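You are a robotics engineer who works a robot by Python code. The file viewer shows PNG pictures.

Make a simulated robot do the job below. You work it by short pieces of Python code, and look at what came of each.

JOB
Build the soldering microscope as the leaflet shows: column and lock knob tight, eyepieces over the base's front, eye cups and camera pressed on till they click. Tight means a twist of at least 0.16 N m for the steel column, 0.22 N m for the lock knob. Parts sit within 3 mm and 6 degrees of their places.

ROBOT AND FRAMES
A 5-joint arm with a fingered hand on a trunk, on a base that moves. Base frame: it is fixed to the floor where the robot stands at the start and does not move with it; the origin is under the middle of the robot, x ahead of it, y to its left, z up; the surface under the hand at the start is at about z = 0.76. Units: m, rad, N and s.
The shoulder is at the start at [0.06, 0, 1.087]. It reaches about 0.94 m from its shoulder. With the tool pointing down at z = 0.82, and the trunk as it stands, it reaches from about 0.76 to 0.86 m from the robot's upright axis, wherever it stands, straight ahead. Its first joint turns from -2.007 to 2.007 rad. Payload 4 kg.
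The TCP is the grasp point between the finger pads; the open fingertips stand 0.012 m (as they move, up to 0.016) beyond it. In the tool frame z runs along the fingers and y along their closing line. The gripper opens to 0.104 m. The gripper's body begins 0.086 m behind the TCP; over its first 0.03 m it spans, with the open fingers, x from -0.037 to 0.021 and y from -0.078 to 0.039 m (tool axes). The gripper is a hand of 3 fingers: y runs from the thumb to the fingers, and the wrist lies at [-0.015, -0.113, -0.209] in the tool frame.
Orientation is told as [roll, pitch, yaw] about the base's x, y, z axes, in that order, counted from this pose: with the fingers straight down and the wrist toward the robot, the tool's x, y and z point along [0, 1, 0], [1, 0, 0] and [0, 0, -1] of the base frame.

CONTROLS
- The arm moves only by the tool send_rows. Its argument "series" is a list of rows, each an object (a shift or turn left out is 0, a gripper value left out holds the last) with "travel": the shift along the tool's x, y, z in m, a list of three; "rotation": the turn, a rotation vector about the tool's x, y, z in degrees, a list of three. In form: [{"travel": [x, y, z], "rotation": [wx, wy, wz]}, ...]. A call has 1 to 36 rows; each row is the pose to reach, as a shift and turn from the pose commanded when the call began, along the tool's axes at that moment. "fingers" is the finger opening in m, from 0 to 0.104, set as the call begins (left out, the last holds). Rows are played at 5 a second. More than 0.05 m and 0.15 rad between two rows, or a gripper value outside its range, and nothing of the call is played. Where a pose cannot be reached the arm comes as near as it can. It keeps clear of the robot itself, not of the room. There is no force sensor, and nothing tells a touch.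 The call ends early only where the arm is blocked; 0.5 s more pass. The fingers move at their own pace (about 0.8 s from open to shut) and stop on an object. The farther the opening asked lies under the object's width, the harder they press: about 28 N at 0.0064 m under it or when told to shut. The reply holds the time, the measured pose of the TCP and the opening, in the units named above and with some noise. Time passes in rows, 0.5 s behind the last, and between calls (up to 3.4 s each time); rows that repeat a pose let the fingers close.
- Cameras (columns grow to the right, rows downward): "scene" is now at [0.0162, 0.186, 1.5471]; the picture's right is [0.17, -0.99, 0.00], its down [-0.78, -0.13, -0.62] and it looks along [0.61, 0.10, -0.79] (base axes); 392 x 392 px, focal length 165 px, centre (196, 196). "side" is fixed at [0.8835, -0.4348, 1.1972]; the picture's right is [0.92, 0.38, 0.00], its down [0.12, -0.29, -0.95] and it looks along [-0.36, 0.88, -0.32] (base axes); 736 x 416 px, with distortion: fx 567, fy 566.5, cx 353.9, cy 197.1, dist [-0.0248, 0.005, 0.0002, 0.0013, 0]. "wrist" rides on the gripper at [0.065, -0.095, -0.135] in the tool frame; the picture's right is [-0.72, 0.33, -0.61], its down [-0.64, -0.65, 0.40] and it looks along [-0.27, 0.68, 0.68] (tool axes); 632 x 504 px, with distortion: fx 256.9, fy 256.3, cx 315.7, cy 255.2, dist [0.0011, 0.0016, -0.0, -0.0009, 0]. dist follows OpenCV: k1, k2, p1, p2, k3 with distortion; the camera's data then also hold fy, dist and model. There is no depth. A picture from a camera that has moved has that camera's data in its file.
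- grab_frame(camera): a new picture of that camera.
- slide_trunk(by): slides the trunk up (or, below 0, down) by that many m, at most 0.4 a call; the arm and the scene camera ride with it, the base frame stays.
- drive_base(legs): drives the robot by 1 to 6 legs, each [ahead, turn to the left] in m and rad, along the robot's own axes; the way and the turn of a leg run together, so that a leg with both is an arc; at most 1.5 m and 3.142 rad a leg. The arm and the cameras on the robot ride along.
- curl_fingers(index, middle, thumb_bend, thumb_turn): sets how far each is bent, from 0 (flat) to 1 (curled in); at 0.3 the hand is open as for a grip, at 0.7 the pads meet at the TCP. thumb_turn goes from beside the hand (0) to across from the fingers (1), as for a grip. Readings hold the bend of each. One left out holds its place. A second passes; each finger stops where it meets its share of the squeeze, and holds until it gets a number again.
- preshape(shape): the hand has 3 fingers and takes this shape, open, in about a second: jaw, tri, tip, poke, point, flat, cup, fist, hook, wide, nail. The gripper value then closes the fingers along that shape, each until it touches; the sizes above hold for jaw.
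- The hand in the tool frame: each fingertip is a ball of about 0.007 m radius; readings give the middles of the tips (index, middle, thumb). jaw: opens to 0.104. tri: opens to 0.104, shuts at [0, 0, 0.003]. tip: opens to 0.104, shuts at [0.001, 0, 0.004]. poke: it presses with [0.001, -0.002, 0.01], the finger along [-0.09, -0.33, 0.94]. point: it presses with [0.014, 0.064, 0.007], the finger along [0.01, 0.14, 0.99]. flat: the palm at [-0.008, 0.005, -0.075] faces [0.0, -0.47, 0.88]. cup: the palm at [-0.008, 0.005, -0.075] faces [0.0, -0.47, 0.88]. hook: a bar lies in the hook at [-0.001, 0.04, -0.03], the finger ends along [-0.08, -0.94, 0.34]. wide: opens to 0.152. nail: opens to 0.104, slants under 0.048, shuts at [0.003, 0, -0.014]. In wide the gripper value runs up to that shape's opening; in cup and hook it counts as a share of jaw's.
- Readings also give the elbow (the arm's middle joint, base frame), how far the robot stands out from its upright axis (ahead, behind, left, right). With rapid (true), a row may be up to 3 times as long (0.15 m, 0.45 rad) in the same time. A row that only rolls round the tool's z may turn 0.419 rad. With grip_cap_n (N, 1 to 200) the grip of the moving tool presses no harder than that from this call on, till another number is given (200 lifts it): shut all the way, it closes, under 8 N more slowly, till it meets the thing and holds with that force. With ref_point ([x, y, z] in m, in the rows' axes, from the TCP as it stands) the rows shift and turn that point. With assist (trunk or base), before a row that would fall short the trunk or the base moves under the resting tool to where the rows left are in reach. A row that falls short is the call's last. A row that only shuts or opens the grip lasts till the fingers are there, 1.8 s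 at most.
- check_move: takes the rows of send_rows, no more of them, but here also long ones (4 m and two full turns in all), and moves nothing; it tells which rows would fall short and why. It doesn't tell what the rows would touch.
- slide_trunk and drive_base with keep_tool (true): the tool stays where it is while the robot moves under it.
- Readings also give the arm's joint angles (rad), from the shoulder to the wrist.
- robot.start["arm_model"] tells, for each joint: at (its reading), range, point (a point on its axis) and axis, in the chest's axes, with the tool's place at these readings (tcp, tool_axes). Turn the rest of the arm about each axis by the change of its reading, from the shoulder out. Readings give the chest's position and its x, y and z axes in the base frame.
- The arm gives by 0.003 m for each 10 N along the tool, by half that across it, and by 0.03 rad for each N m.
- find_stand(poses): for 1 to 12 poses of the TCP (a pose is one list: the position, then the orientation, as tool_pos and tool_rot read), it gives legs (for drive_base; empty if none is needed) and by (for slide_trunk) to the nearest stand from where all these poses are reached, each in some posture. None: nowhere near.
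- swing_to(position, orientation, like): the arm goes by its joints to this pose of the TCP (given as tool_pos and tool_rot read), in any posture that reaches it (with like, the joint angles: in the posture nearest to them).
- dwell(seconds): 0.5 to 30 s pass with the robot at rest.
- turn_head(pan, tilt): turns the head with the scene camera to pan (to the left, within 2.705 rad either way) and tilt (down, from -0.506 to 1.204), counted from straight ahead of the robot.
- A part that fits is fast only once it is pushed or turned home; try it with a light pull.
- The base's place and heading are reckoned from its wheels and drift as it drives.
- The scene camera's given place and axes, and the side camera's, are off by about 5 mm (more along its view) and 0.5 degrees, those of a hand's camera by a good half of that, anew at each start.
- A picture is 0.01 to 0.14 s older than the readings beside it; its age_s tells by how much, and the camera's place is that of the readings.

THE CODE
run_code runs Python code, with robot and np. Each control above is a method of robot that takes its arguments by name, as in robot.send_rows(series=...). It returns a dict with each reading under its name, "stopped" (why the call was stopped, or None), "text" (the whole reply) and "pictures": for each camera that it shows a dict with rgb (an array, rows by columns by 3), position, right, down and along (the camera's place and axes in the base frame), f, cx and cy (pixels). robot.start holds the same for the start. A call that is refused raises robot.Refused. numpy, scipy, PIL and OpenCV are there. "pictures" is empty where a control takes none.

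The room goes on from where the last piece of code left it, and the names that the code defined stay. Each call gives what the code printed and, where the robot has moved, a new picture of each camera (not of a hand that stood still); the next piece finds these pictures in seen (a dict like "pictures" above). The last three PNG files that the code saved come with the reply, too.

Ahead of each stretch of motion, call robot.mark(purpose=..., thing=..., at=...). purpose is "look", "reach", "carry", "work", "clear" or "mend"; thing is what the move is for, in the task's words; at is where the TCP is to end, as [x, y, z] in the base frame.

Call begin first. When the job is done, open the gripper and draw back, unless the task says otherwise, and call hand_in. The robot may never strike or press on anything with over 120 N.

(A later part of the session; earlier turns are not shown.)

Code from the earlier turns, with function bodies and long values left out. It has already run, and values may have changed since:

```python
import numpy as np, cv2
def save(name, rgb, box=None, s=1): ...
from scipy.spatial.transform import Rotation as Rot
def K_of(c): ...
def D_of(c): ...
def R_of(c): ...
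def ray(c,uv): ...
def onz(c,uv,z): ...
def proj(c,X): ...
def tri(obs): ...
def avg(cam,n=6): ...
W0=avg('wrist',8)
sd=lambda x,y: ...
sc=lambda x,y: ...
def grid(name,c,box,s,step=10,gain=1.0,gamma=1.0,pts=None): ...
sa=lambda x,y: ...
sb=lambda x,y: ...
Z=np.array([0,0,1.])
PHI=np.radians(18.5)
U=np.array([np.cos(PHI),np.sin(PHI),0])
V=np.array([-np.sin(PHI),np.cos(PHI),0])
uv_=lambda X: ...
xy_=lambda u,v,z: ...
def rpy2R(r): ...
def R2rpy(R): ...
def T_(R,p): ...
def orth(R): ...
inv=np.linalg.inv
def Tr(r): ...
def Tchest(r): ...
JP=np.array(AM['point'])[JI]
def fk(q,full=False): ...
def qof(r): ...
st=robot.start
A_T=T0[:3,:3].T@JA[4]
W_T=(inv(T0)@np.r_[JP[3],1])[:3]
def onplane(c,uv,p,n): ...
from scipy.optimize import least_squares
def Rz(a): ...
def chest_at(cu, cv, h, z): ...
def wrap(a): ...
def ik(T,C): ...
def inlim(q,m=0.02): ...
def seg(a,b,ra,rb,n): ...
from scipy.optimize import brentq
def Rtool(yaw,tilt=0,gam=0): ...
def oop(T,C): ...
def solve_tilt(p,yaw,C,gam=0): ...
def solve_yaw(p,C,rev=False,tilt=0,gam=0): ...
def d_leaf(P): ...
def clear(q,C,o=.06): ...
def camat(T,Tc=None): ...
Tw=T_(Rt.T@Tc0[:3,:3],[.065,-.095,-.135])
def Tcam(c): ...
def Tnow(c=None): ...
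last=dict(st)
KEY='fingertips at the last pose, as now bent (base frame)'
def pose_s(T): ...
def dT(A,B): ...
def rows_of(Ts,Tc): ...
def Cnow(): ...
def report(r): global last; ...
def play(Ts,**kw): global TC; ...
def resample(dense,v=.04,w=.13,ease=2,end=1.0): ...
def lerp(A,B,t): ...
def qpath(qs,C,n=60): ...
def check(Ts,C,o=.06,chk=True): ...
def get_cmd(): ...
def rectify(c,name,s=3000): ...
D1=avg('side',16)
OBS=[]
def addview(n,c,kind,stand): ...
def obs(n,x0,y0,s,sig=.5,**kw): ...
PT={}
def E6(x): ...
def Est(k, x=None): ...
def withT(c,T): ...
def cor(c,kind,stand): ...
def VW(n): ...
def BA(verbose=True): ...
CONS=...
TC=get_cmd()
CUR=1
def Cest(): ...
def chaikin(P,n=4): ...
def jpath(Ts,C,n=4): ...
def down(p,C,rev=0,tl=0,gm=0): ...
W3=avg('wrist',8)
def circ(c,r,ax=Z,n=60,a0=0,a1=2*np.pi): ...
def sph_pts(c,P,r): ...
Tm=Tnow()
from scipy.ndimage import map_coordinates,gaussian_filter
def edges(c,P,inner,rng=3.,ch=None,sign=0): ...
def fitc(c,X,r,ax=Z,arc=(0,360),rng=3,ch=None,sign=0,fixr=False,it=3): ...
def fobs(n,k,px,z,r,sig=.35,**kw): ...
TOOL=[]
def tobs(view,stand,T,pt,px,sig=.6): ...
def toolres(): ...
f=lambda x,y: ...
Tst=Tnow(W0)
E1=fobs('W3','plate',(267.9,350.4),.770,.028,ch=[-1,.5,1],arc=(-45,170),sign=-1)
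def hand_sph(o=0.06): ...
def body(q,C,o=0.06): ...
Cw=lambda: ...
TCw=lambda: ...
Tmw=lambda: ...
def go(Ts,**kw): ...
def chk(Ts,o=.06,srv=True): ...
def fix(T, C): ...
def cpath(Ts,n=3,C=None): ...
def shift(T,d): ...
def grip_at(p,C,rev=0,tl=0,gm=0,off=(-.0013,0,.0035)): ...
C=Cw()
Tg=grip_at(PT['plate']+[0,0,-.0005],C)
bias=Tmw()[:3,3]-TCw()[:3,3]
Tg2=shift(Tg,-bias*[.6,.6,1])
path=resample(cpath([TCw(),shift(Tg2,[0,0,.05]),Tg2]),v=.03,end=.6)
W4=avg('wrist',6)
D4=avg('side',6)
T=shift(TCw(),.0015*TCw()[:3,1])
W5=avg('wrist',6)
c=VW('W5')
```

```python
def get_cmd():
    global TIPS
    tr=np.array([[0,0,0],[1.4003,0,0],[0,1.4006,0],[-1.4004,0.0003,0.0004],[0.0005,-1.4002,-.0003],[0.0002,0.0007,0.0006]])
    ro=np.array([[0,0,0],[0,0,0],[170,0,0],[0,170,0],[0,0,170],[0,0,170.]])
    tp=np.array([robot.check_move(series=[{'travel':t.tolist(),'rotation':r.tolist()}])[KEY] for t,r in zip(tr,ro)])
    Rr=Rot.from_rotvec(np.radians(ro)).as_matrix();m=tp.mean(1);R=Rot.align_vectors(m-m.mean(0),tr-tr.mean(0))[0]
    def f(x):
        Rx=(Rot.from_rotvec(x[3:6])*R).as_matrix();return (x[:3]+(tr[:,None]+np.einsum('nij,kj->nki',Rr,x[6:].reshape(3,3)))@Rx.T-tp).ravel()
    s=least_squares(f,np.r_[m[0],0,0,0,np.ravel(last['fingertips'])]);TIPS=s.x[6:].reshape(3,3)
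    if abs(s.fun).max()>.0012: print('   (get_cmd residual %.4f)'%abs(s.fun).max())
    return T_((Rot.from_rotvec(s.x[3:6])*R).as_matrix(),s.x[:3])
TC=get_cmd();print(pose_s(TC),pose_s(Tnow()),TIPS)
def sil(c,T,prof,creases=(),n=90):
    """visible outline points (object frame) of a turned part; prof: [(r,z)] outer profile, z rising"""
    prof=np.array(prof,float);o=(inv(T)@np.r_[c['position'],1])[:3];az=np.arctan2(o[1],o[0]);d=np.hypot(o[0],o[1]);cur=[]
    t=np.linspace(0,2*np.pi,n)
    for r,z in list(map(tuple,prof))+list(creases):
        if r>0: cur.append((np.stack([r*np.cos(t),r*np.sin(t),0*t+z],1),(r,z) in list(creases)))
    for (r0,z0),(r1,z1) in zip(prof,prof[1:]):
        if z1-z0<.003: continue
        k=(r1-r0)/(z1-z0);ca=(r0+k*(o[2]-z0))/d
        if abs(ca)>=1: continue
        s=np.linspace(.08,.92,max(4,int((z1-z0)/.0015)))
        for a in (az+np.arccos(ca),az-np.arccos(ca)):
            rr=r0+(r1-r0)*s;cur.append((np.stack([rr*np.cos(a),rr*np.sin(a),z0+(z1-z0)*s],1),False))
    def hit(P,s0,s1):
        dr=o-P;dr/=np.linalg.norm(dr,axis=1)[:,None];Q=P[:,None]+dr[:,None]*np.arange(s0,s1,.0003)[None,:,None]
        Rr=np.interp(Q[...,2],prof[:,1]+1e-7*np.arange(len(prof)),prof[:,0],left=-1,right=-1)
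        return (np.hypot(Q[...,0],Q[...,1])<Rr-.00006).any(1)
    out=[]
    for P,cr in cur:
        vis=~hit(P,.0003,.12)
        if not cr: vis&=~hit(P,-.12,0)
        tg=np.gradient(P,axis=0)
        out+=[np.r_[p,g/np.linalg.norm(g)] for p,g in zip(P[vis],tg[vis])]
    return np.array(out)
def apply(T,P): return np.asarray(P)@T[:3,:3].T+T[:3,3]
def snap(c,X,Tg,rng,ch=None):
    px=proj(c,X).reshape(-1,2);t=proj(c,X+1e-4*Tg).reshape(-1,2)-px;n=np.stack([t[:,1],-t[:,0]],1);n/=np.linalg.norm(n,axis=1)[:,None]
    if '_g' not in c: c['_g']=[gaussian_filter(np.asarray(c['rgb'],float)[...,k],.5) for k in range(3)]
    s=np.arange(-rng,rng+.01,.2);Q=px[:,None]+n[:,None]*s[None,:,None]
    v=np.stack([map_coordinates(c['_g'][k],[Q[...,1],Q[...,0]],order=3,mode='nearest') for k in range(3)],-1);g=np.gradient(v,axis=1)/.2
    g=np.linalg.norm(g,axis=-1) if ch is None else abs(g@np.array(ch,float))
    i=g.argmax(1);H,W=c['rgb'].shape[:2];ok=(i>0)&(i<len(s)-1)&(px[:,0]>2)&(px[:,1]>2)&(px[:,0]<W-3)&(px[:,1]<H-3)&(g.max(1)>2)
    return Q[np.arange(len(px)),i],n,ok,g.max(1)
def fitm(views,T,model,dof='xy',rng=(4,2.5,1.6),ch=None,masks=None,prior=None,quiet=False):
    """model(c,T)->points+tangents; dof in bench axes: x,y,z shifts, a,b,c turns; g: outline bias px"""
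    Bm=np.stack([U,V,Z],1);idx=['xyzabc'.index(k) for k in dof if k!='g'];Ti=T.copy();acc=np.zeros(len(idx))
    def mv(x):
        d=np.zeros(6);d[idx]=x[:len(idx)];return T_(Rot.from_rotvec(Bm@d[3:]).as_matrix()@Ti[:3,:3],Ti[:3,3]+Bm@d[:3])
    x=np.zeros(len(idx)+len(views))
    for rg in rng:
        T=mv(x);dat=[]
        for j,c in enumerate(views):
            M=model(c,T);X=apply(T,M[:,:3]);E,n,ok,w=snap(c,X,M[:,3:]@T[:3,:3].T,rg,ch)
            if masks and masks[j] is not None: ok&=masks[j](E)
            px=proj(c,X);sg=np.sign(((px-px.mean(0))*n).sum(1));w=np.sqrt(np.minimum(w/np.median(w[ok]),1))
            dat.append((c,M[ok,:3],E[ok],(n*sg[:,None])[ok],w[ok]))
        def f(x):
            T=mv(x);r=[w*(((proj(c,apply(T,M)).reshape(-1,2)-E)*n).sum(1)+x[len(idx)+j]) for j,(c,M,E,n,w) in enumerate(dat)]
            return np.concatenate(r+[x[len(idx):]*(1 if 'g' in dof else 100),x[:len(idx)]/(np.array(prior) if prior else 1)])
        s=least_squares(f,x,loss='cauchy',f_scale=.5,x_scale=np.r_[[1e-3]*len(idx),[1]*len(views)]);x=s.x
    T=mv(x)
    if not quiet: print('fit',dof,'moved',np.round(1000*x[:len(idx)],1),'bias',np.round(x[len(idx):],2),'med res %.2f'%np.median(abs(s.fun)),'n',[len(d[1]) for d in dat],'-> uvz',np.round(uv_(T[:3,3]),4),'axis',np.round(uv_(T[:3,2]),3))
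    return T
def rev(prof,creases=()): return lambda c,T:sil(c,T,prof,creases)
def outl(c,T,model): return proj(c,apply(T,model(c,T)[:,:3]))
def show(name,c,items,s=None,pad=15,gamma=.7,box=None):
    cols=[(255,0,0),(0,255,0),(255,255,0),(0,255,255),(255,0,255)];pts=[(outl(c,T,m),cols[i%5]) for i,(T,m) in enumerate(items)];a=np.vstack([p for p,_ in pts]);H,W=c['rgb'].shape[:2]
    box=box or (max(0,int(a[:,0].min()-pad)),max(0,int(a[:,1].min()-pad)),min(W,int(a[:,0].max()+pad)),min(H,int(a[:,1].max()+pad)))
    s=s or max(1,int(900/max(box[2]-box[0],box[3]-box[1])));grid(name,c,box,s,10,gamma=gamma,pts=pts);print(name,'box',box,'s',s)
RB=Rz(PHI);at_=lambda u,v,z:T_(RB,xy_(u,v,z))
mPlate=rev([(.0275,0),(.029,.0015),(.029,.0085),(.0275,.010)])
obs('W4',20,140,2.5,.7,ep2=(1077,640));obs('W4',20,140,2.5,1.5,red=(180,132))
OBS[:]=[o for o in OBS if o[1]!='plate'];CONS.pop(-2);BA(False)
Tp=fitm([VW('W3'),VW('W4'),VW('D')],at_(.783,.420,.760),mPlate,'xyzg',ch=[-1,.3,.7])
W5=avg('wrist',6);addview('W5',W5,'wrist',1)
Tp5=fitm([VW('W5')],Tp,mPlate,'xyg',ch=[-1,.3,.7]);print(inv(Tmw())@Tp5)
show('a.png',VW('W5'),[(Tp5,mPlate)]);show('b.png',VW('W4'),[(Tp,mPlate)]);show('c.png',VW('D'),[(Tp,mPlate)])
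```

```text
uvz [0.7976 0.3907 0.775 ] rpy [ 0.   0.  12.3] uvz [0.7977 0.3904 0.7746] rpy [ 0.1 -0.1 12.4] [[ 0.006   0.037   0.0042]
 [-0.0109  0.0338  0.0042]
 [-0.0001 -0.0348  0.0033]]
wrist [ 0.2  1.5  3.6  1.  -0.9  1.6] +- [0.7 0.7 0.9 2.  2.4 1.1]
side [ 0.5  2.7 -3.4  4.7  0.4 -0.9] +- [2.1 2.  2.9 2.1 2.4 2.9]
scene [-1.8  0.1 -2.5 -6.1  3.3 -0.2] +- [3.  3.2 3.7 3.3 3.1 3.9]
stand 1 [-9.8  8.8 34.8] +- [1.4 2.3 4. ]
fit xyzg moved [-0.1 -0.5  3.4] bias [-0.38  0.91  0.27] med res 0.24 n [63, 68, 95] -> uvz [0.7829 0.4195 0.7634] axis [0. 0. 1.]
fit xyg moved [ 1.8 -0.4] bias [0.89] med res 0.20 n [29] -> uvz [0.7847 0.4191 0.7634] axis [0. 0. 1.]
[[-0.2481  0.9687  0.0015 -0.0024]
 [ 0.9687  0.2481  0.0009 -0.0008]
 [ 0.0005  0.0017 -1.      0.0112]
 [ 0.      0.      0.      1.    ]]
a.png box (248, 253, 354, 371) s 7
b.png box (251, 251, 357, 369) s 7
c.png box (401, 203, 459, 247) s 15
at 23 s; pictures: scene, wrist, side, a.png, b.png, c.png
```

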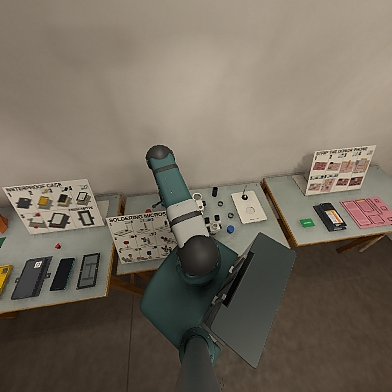

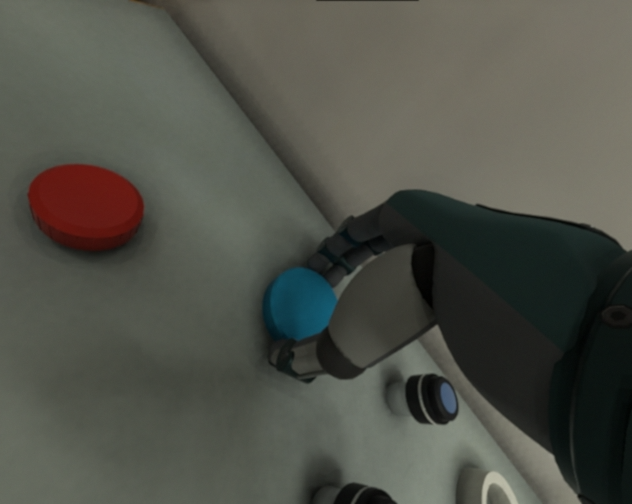

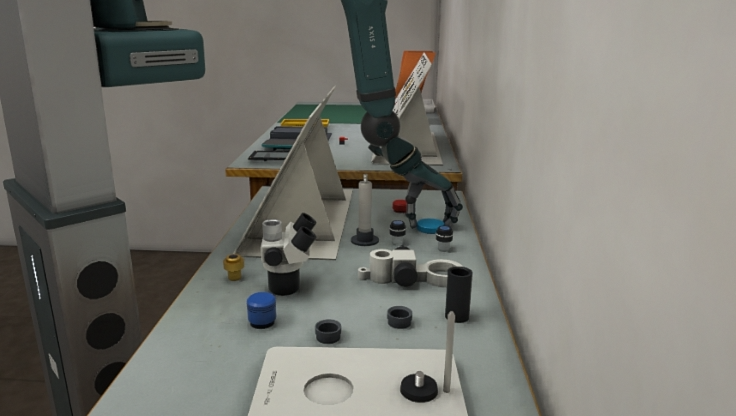

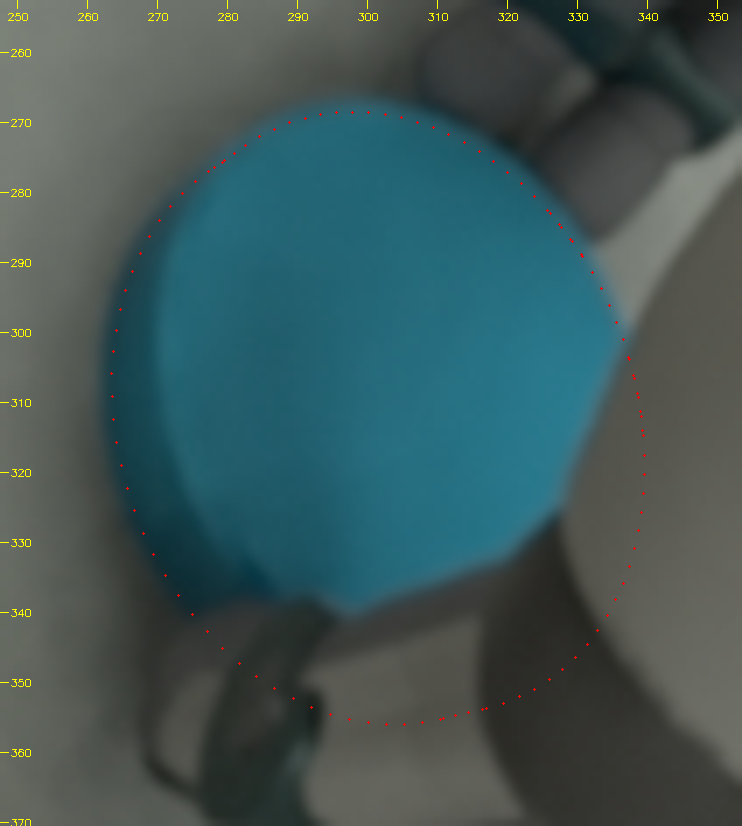

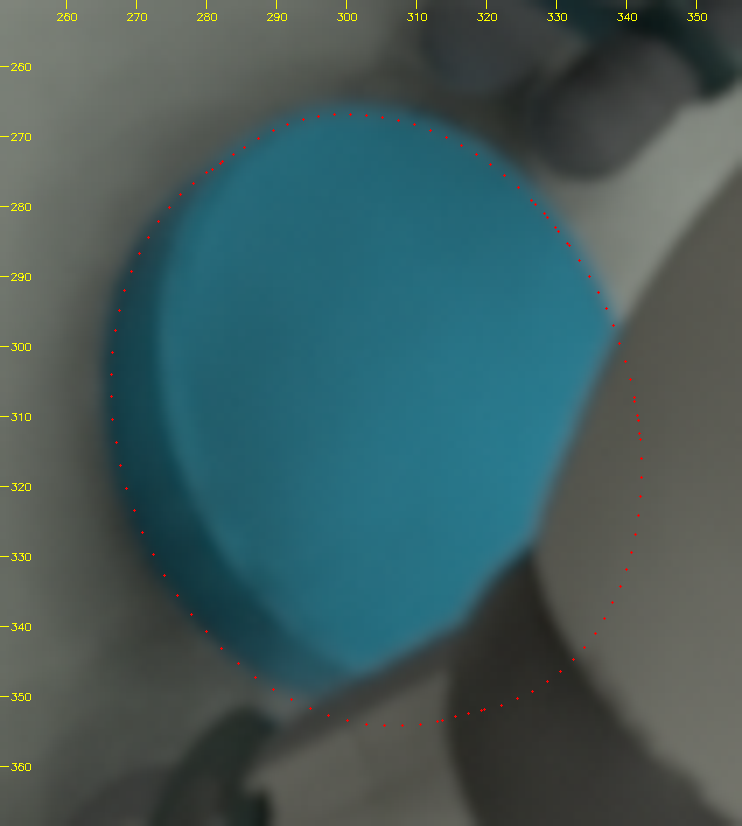

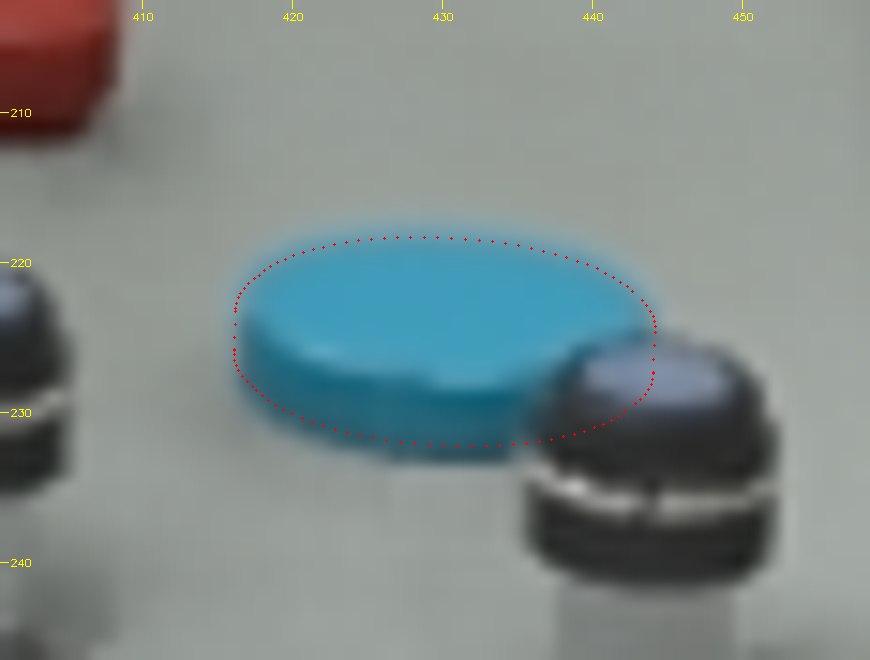

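```python
mPlate=rev([(.0275,0),(.0292,.0015),(.0292,.0105),(.028,.012)])
Tp=fitm([VW('W3'),VW('W4'),VW('D')],at_(.783,.4195,.761),mPlate,'xyzg',ch=[-1,.3,.7])
Tp5=fitm([VW('W5')],Tp,mPlate,'xyg',ch=[-1,.3,.7]);G=inv(Tmw())@Tp5;print(G[:3,3])
C=Cw()
def place_at(p,C,G,rev=0,tl=0,gm=0): return grip_at(p,C,rev,tl,gm,off=G[:3,3])
Ta=place_at(PT['rec']+[0,0,.035],C,G)
T0_=TCw();up=lambda T,h:shift(T,[0,0,h])
path=resample(jpath([T0_,up(T0_,.06),down(xy_(.785,.37,.885),C),down(xy_(.775,.12,.895),C),up(Ta,.06),Ta],C),end=.7);chk(path)
print(np.round([uv_(T[:3,3]) for T in path],3).tolist())
robot.mark(purpose='carry',thing='stage plate',at=up(Ta,-.037)[:3,3].tolist())
go(path)
W6=avg('wrist',6);D6=avg('side',6);addview('W6',W6,'wrist',1);addview('D6',D6,'side',None)
def marks(name,v,box,s,gamma=.7):
    c=VW(v);grid(name,c,box,s,10,gamma=gamma,pts=[(proj(c,list(PT.values())),(255,0,0))])
marks('a.png','W6',(40,100,440,504),3);marks('b.png','D6',(240,260,480,416),5)
```

```text
fit xyzg moved [-0.1  0.4  1.2] bias [-0.94 -0.34 -0.23] med res 0.21 n [65, 66, 100] -> uvz [0.7829 0.4199 0.7622] axis [0. 0. 1.]
fit xyg moved [ 2.  -0.4] bias [0.04] med res 0.14 n [62] -> uvz [0.7849 0.4195 0.7622] axis [0. 0. 1.]
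[-0.0021 -0.0005  0.0124]
rows 21 leaflet 0.063 wall 0.022 oop 0.0001 limit 0.28 q4min 1.73
every row is in reach
[[0.786, 0.422, 0.788], [0.786, 0.422, 0.814], [0.786, 0.406, 0.849], [0.788, 0.376, 0.872], [0.792, 0.339, 0.881], [0.795, 0.3, 0.886], [0.795, 0.262, 0.889], [0.794, 0.223, 0.891], [0.79, 0.185, 0.892], [0.783, 0.146, 0.892], [0.774, 0.109, 0.892], [0.763, 0.072, 0.892], [0.75, 0.035, 0.891], [0.734, 0.0, 0.89], [0.715, -0.034, 0.888], [0.695, -0.067, 0.886], [0.673, -0.098, 0.881], [0.649, -0.127, 0.872], [0.635, -0.143, 0.853], [0.634, -0.142, 0.833], [0.634, -0.142, 0.823]]
t 27.6 stopped None | meas uvz [ 0.627  -0.1676  0.8236] rpy [  0.1   0.  -51.9] open 0.0002 bend [0.71, 0.72, 0.7, 1.0] q [ 1.674  1.164  1.751 -0.419  0.   ] chest [0.1479, 0.2803, 1.2703]
   cmd uvz [ 0.6272 -0.1673  0.8234] rpy [ -0.    0.  -51.9] | cmd-want mm 0.1 mrad 0.2 | meas-cmd uvz mm [-0.2 -0.3  0.3] rot mrad [ 1.4 -1.2  0.3]
   world uvz [ 0.6337 -0.142   0.8236] rpy [  0.1   0.  -49.9]
at 28 s; pictures: scene, wrist, side, a.png, b.png
```

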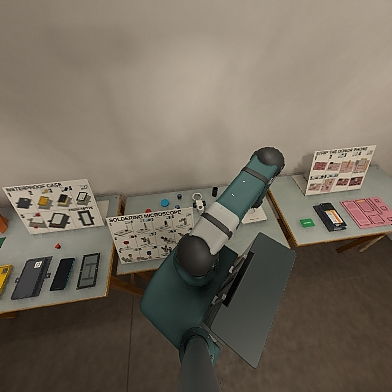

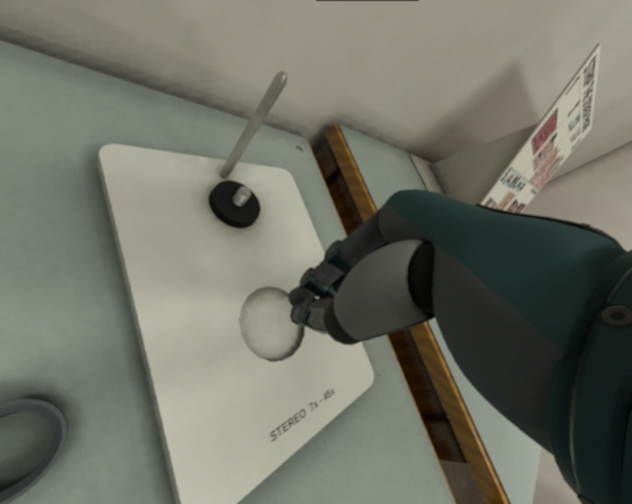

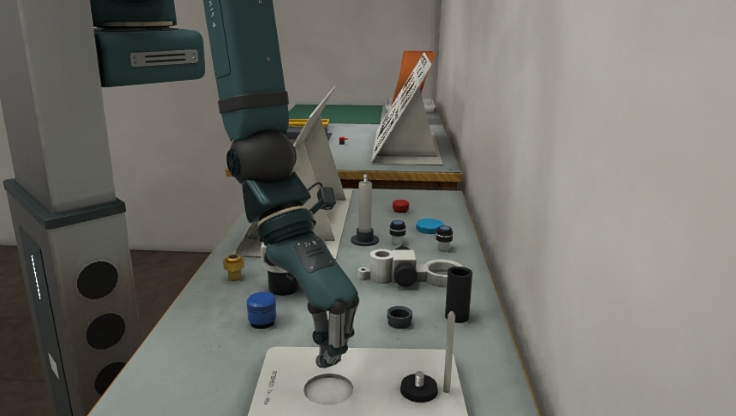

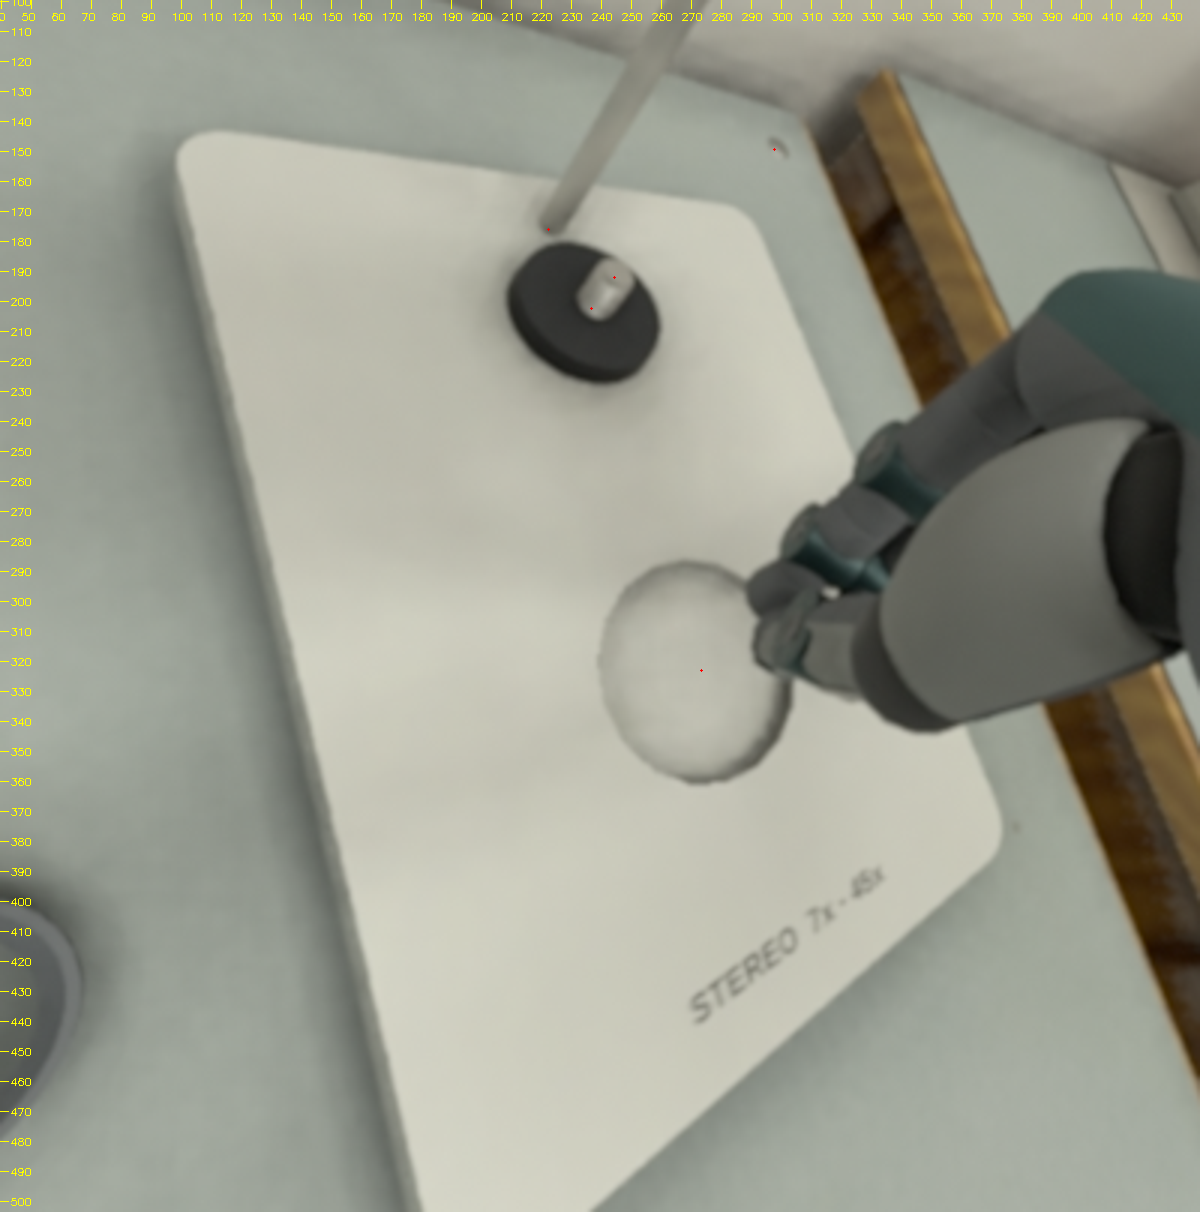

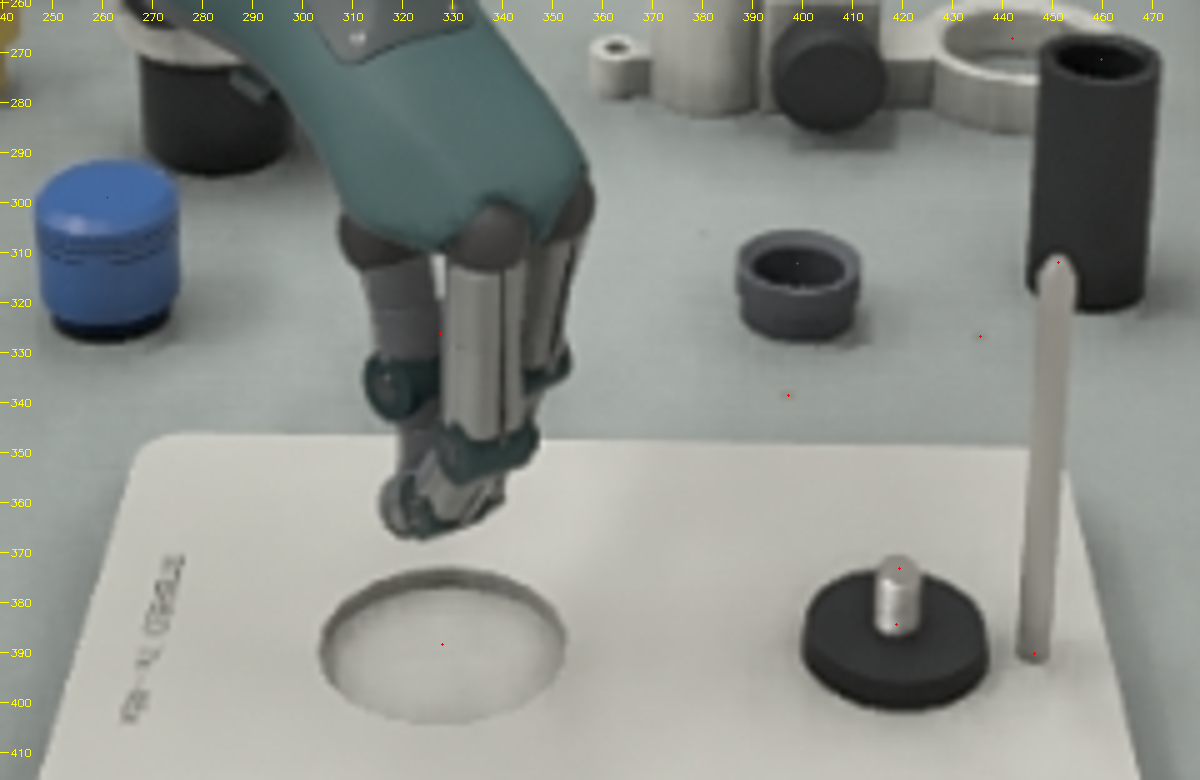

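```python
obs('W6',40,100,3,stud=(617,274),studb=(598,302),rodb=(553,222),screw=(779,148))
obs('W6',0,0,1,1,rod=(282,75))
for v in ('W6','W0','D'):
    c=VW(v);fobs(v,'rec',proj(c,PT['rec']),PT['rec'][2],.030,rng=2.5,sig=.6)
BA()
addview('S6',avg('scene',6),'scene',1)
Tp6=fitm([VW('D6')],Tp,mPlate,'xyg',ch=[-1,.3,.7]);_=fitm([VW('D')],Tp,mPlate,'xyg',ch=[-1,.3,.7])
grid('a.png',dict(rgb=np.abs(D6['rgb']-D1['rgb'])*3),(340,165,490,330),5,10)
mBoss=rev([(.0205,0),(.0205,.008),(.005,.008),(.005,.022),(.004,.0235)])
Tb=fitm([VW('W6'),VW('W0'),VW('D'),VW('W1')],T_(RB,PT['studb']-[0,0,.008]),mBoss,'xyzg')
show('b.png',VW('W6'),[(Tb,mBoss)]);show('c.png',VW('D'),[(Tb,mBoss)])
```

```text
W6 rec px [274.19 321.34] moved [ 0.7 -1.8] r 29.18 res 0.14
W0 rec px [200.01 283.52] moved [ 0.5 -0.4] r 29.22 res 0.01
D rec px [328.1  388.28] moved [ 0.2 -0.2] r 29.10 res 0.04
D rms 0.30 []
W0 rms 0.38 []
W1 rms 0.26 []
S0 rms 0.20 []
W3 rms 0.39 []
S3 rms 0.26 []
W4 rms 1.23 []
W6 rms 0.37 []
wrist [ 0.2  1.4  3.2 -0.1 -0.5  1.1] +- [0.7 0.7 0.9 1.9 2.2 1.1]
side [ 1.   2.6 -1.1  4.9 -1.3 -1.4] +- [2.  1.9 2.8 2.1 2.3 2.9]
scene [-2.4  0.5 -1.9 -5.5  4.4 -2.4] +- [3.  3.1 3.4 3.1 3.  3.3]
stand 1 [-11.4   8.8  35.2] +- [0.8 1.4 2. ]
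bore [0.686  0.1852 0.8049] [1.3 1.1 1.2]
cam [0.5149 0.0258 0.798 ] [1.3 1.5 1.5]
cup1 [ 0.615  -0.0057  0.7768] [1.  0.8 1.1]
cup2 [0.7145 0.0402 0.7769] [1.3 1.  1.1]
ep1 [0.711  0.3363 0.8047] [1.5 1.2 1. ]
ep2 [0.7998 0.314  0.8047] [1.7 1.1 1. ]
eye [0.6542 0.1826 0.7764] [1.3 1.1 1.3]
gold [0.4351 0.165  0.8009] [0.8 0.8 1.4]
port [0.5119 0.131  0.8766] [0.9 0.7 1.1]
rec [ 0.6313 -0.1425  0.7776] [1.  0.9 1.2]
red [0.7192 0.5303 0.7814] [1.8 1.4 1.7]
ring [0.7879 0.1907 0.7804] [1.7 2.3 1.6]
rod [ 0.7686 -0.1371  0.8795] [1.4 1.  1. ]
rodb [ 0.7687 -0.1375  0.7784] [1.4 1.  1.2]
screw [ 0.8456 -0.2729  0.7602] [2.2 1.5 1.4]
sleeve [0.8013 0.0633 0.8342] [1.4 1.3 1.3]
sp1 [0.7677 0.0313 0.7602] [1.4 1.2 1.2]
sp2 [ 0.7121 -0.0037  0.7602] [1.2 1.1 1.2]
stud [ 0.7364 -0.1387  0.8003] [1.3 0.9 1.2]
studb [ 0.7364 -0.1389  0.7858] [1.3 0.9 1.2]
fit xyg moved [-3.3 -0.3] bias [-0.17] med res 0.14 n [99] -> uvz [0.7796 0.4196 0.7622] axis [0. 0. 1.]
fit xyg moved [-1.8  0.6] bias [-0.15] med res 0.15 n [100] -> uvz [0.7812 0.4205 0.7622] axis [0. 0. 1.]
fit xyzg moved [-0.1  0.5 -0.8] bias [0.59 0.04 0.43 0.06] med res 0.17 n [97, 101, 149, 142] -> uvz [ 0.7363 -0.1383  0.777 ] axis [0. 0. 1.]
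b.png box (194, 165, 274, 241) s 11
c.png box (385, 355, 451, 416) s 13
at 28 s; pictures: a.png, b.png, c.png
```

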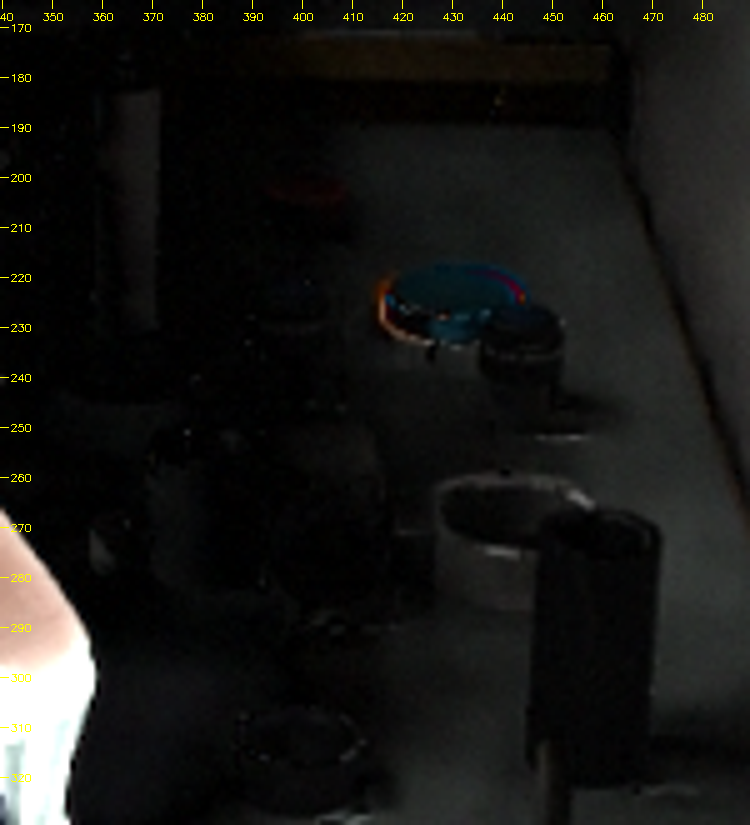

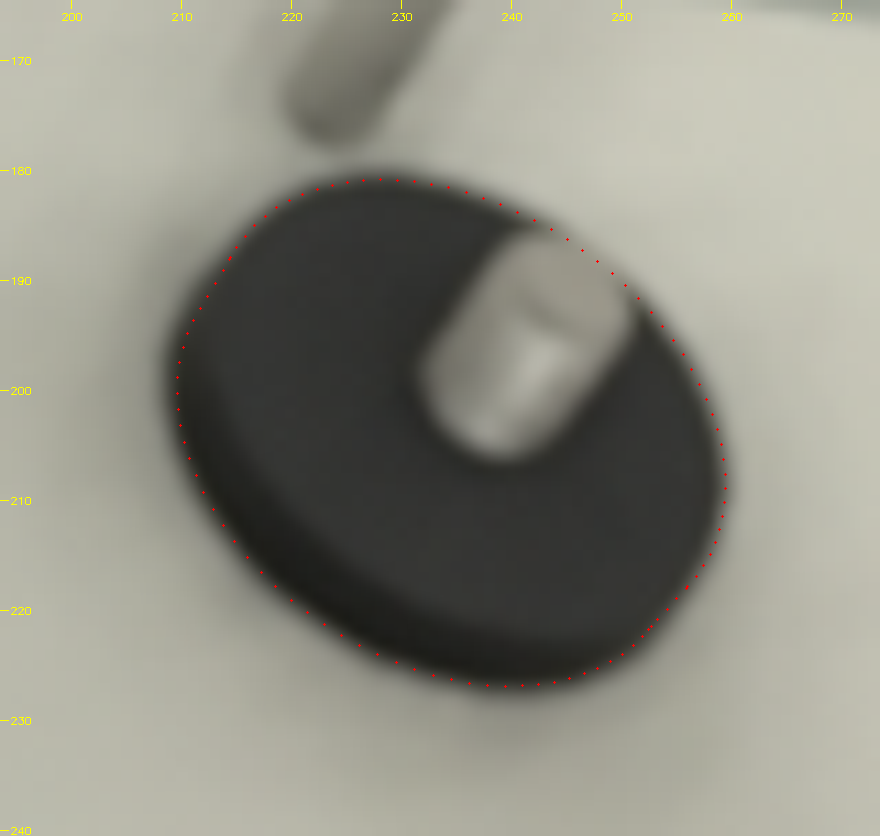

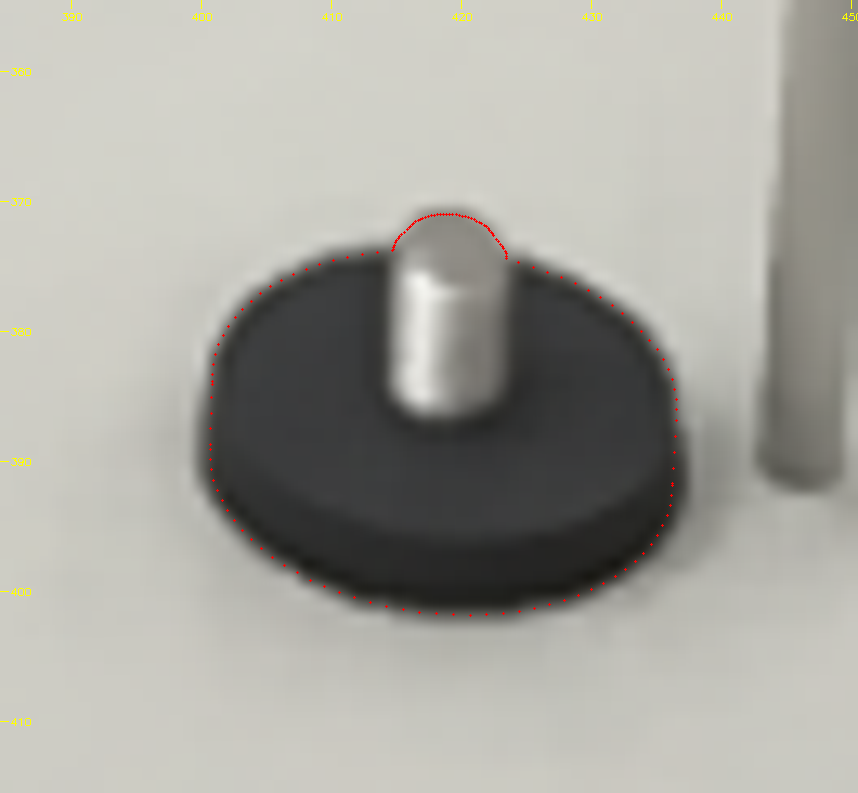

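```python
mPlate=rev([(.027,0),(.0286,.0015),(.0286,.0105),(.0275,.012)])
Tp=fitm([VW('W3'),VW('W4'),VW('D')],at_(.782,.420,.761),mPlate,'xyzg',ch=[-1,.3,.7])
Ta_=fitm([VW('D')],Tp,mPlate,'xyg',ch=[-1,.3,.7]);Tb_=fitm([VW('D6')],Tp,mPlate,'xyg',ch=[-1,.3,.7])
Tp=shift(Tp,Tb_[:3,3]-Ta_[:3,3]);C=Cw()
Tg=grip_at(np.r_[Tp[:2,3],.7705],C,off=(-.0018,0,.0038));print(pose_s(Tg))
T0_=TCw()
path=resample(jpath([T0_,up(T0_,.06),down(xy_(.772,.12,.895),C),down(xy_(.78,.38,.89),C),up(Tg,.07),up(Tg,.02),Tg],C),end=.5);chk(path,.08)
robot.mark(purpose='mend',thing='stage plate',at=Tg[:3,3].tolist())
go(path,fingers=.076)
def grip(o=0.0,**kw):
    global TC
    r=robot.send_rows(series=[{'travel':[0,0,0],'rotation':[0,0,0]}],fingers=o,**kw);report(r);print('   tips',r['fingertips'])
grip(0.0,grip_cap_n=12)
W7=avg('wrist',6);addview('W7',W7,'wrist',1)
Tp7=fitm([VW('W7')],Tp,mPlate,'xyg',ch=[-1,.3,.7]);G=inv(Tmw())@Tp7;print(G[:3,3]);show('a.png',VW('W7'),[(Tp7,mPlate)],pad=30)
```

```text
fit xyzg moved [-0.9  0.6  1.3] bias [-0.59  0.28 -0.08] med res 0.16 n [62, 69, 100] -> uvz [0.7811 0.4206 0.7623] axis [0. 0. 1.]
fit xyg moved [-0.2 -0.5] bias [-0.05] med res 0.06 n [100] -> uvz [0.7809 0.4201 0.7623] axis [0. 0. 1.]
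fit xyg moved [-1.7 -1.5] bias [-0.05] med res 0.05 n [100] -> uvz [0.7794 0.4191 0.7623] axis [0. 0. 1.]
uvz [0.7791 0.4213 0.7743] rpy [ 0.   0.  14.3]
rows 22 leaflet 0.054 wall 0.019 oop 0.0001 limit 0.28 q4min 1.71
every row is in reach
t 32.3 stopped None | meas uvz [0.7916 0.3882 0.7752] rpy [ 0.2  0.1 12.2] open 0.0764 bend [0.41, 0.41, 0.4, 0.99] q [ 0.555  1.286  1.716 -0.504  0.003] chest [0.1479, 0.2804, 1.2703]
   cmd uvz [0.7936 0.3896 0.7743] rpy [-0.   0.  12.3] | cmd-want mm 0.1 mrad 0.3 | meas-cmd uvz mm [-2.  -1.4  0.9] rot mrad [ 3.   2.6 -0.5]
   world uvz [0.7773 0.4199 0.7752] rpy [ 0.2  0.1 14.3]
t 33.8 stopped None | meas uvz [0.7916 0.3881 0.7751] rpy [ 0.2  0.1 12.2] open 0.0509 bend [0.52, 0.51, 0.5, 1.0] q [ 0.555  1.286  1.716 -0.504  0.003] chest [0.1478, 0.2804, 1.2703]
   tips [[0.0062, 0.0308, 0.0044], [-0.0114, 0.031, 0.0037], [-0.0001, -0.0368, 0.0024]]
fit xyg moved [-4.5 -2.8] bias [0.68] med res 0.16 n [60] -> uvz [0.7751 0.4168 0.7623] axis [0. 0. 1.]
[-0.0024 -0.0029  0.0128]
a.png box (231, 240, 368, 388) s 6
at 34 s; pictures: scene, wrist, side, a.png
```

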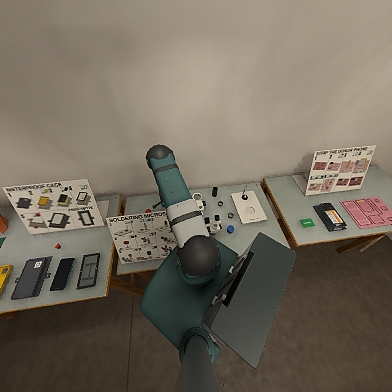

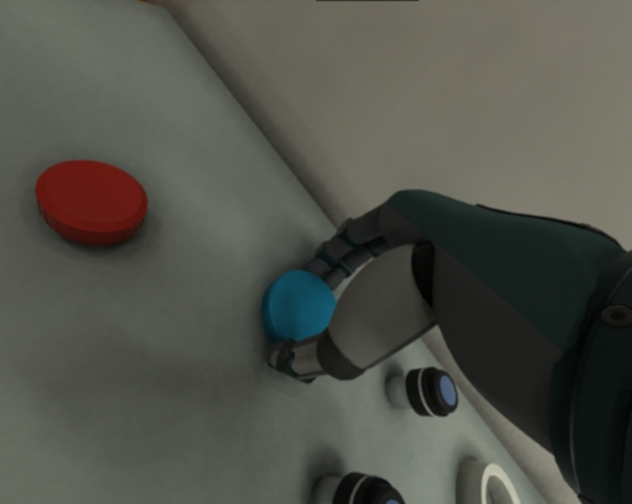

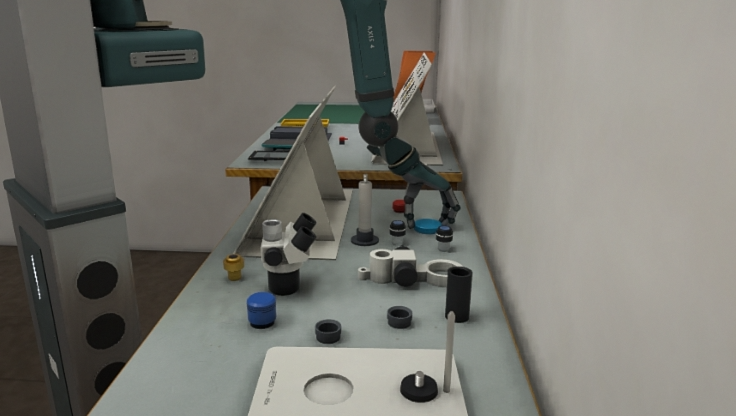

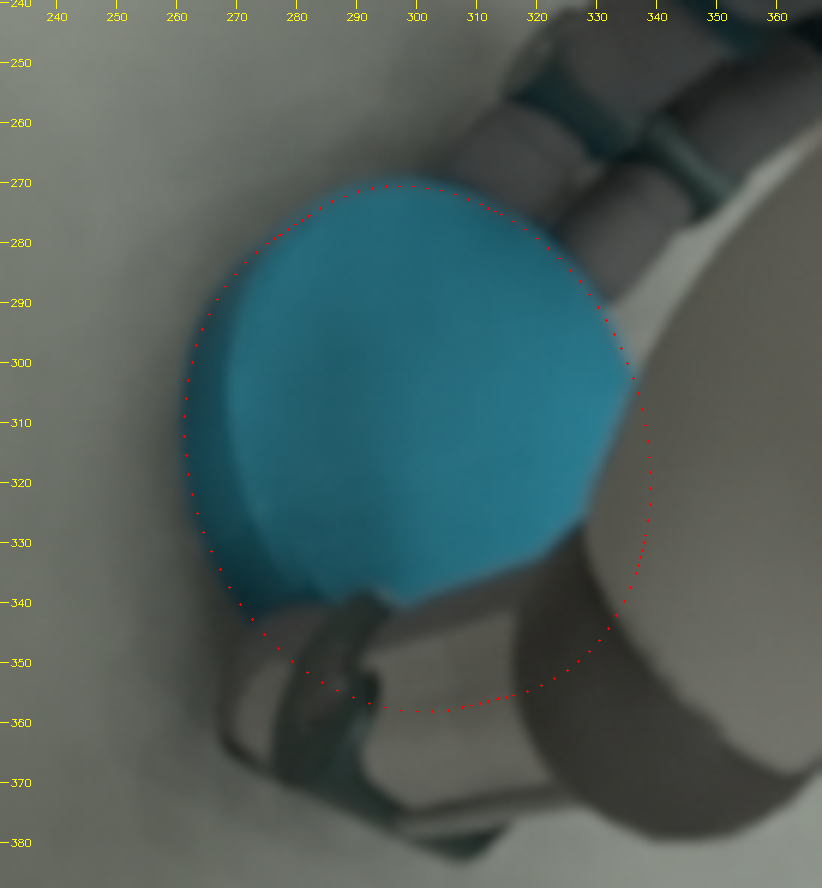

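```python
C=Cw();T0_=TCw();Ta=place_at(PT['rec']+[0,0,.022],C,G)
robot.mark(purpose='carry',thing='stage plate',at=up(Ta,-.024)[:3,3].tolist())
go([up(T0_,h) for h in (.004,.012,.024,.04)])
assert last['opening']>.047
T0_=TCw()
path=resample(jpath([T0_,up(T0_,.03),down(xy_(.785,.37,.885),C),down(xy_(.775,.12,.895),C),up(Ta,.07),Ta],C),end=.5);chk(path,srv=False)
go(path)
W8=avg('wrist',6);D8=avg('side',6);addview('W8',W8,'wrist',1);addview('D8',D8,'side',None)
Tp8=fitm([VW('W8'),VW('D8')],Tmw()@G,mPlate,'xyzabg',ch=[-1,.3,.7]);G2=inv(Tmw())@Tp8;print(G2,uv_(Tp8[:3,3]-PT['rec']))
mRec=lambda c,T:np.hstack([circ([0,0,0],.0292),np.gradient(circ([0,0,0],.0292),axis=0)/.003])
show('a.png',VW('W8'),[(Tp8,mPlate),(T_(RB,PT['rec']),mRec),(Tb,mBoss)]);show('b.png',VW('D8'),[(Tp8,mPlate),(T_(RB,PT['rec']),mRec)])
```

```text
t 35.1 stopped None | meas uvz [0.7916 0.3899 0.8147] rpy [ 0.2 -0.  12.2] open 0.0494 bend [0.53, 0.52, 0.51, 1.0] q [ 0.553  1.173  1.801 -0.478  0.003] chest [0.1478, 0.2804, 1.2703]
   cmd uvz [0.7936 0.3896 0.8143] rpy [-0.   0.  12.3] | cmd-want mm 0.1 mrad 0.1 | meas-cmd uvz mm [-2.   0.3  0.3] rot mrad [ 4.3  0.5 -1.9]
   world uvz [0.7772 0.4216 0.8147] rpy [ 0.2 -0.  14.2]
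rows 21 leaflet 0.070 wall 0.022 oop 0.0001 limit 0.28 q4min 1.72
t 39.8 stopped None | meas uvz [ 0.6285 -0.1693  0.8117] rpy [  0.1   0.1 -51.7] open 0.0484 bend [0.52, 0.52, 0.51, 1.0] q [ 1.674  1.199  1.717 -0.421 -0.002] chest [0.1478, 0.2802, 1.2703]
   cmd uvz [ 0.6296 -0.1696  0.8122] rpy [ -0.   -0.  -51.8] | cmd-want mm 0.3 mrad 0.5 | meas-cmd uvz mm [-1.1  0.3 -0.4] rot mrad [ 2.6 -0.   2.4]
   world uvz [ 0.6339 -0.143   0.8117] rpy [  0.1   0.1 -49.7]
fit xyzabg moved [-0.2 -1.  -1.8 29.7  7. ] bias [ 0.97 -0.16] med res 0.27 n [58, 70] -> uvz [ 0.63   -0.1434  0.7972] axis [ 0.008 -0.028  1.   ]
[[-0.246   0.9692 -0.0106 -0.0032]
 [ 0.9689  0.2462  0.0254 -0.0022]
 [ 0.0273 -0.004  -0.9996  0.0146]
 [ 0.      0.      0.      1.    ]] [-0.0013 -0.0009  0.0195]
a.png box (198, 158, 353, 376) s 4
b.png box (286, 336, 367, 416) s 11
at 40 s; pictures: scene, wrist, side, a.png, b.png
```

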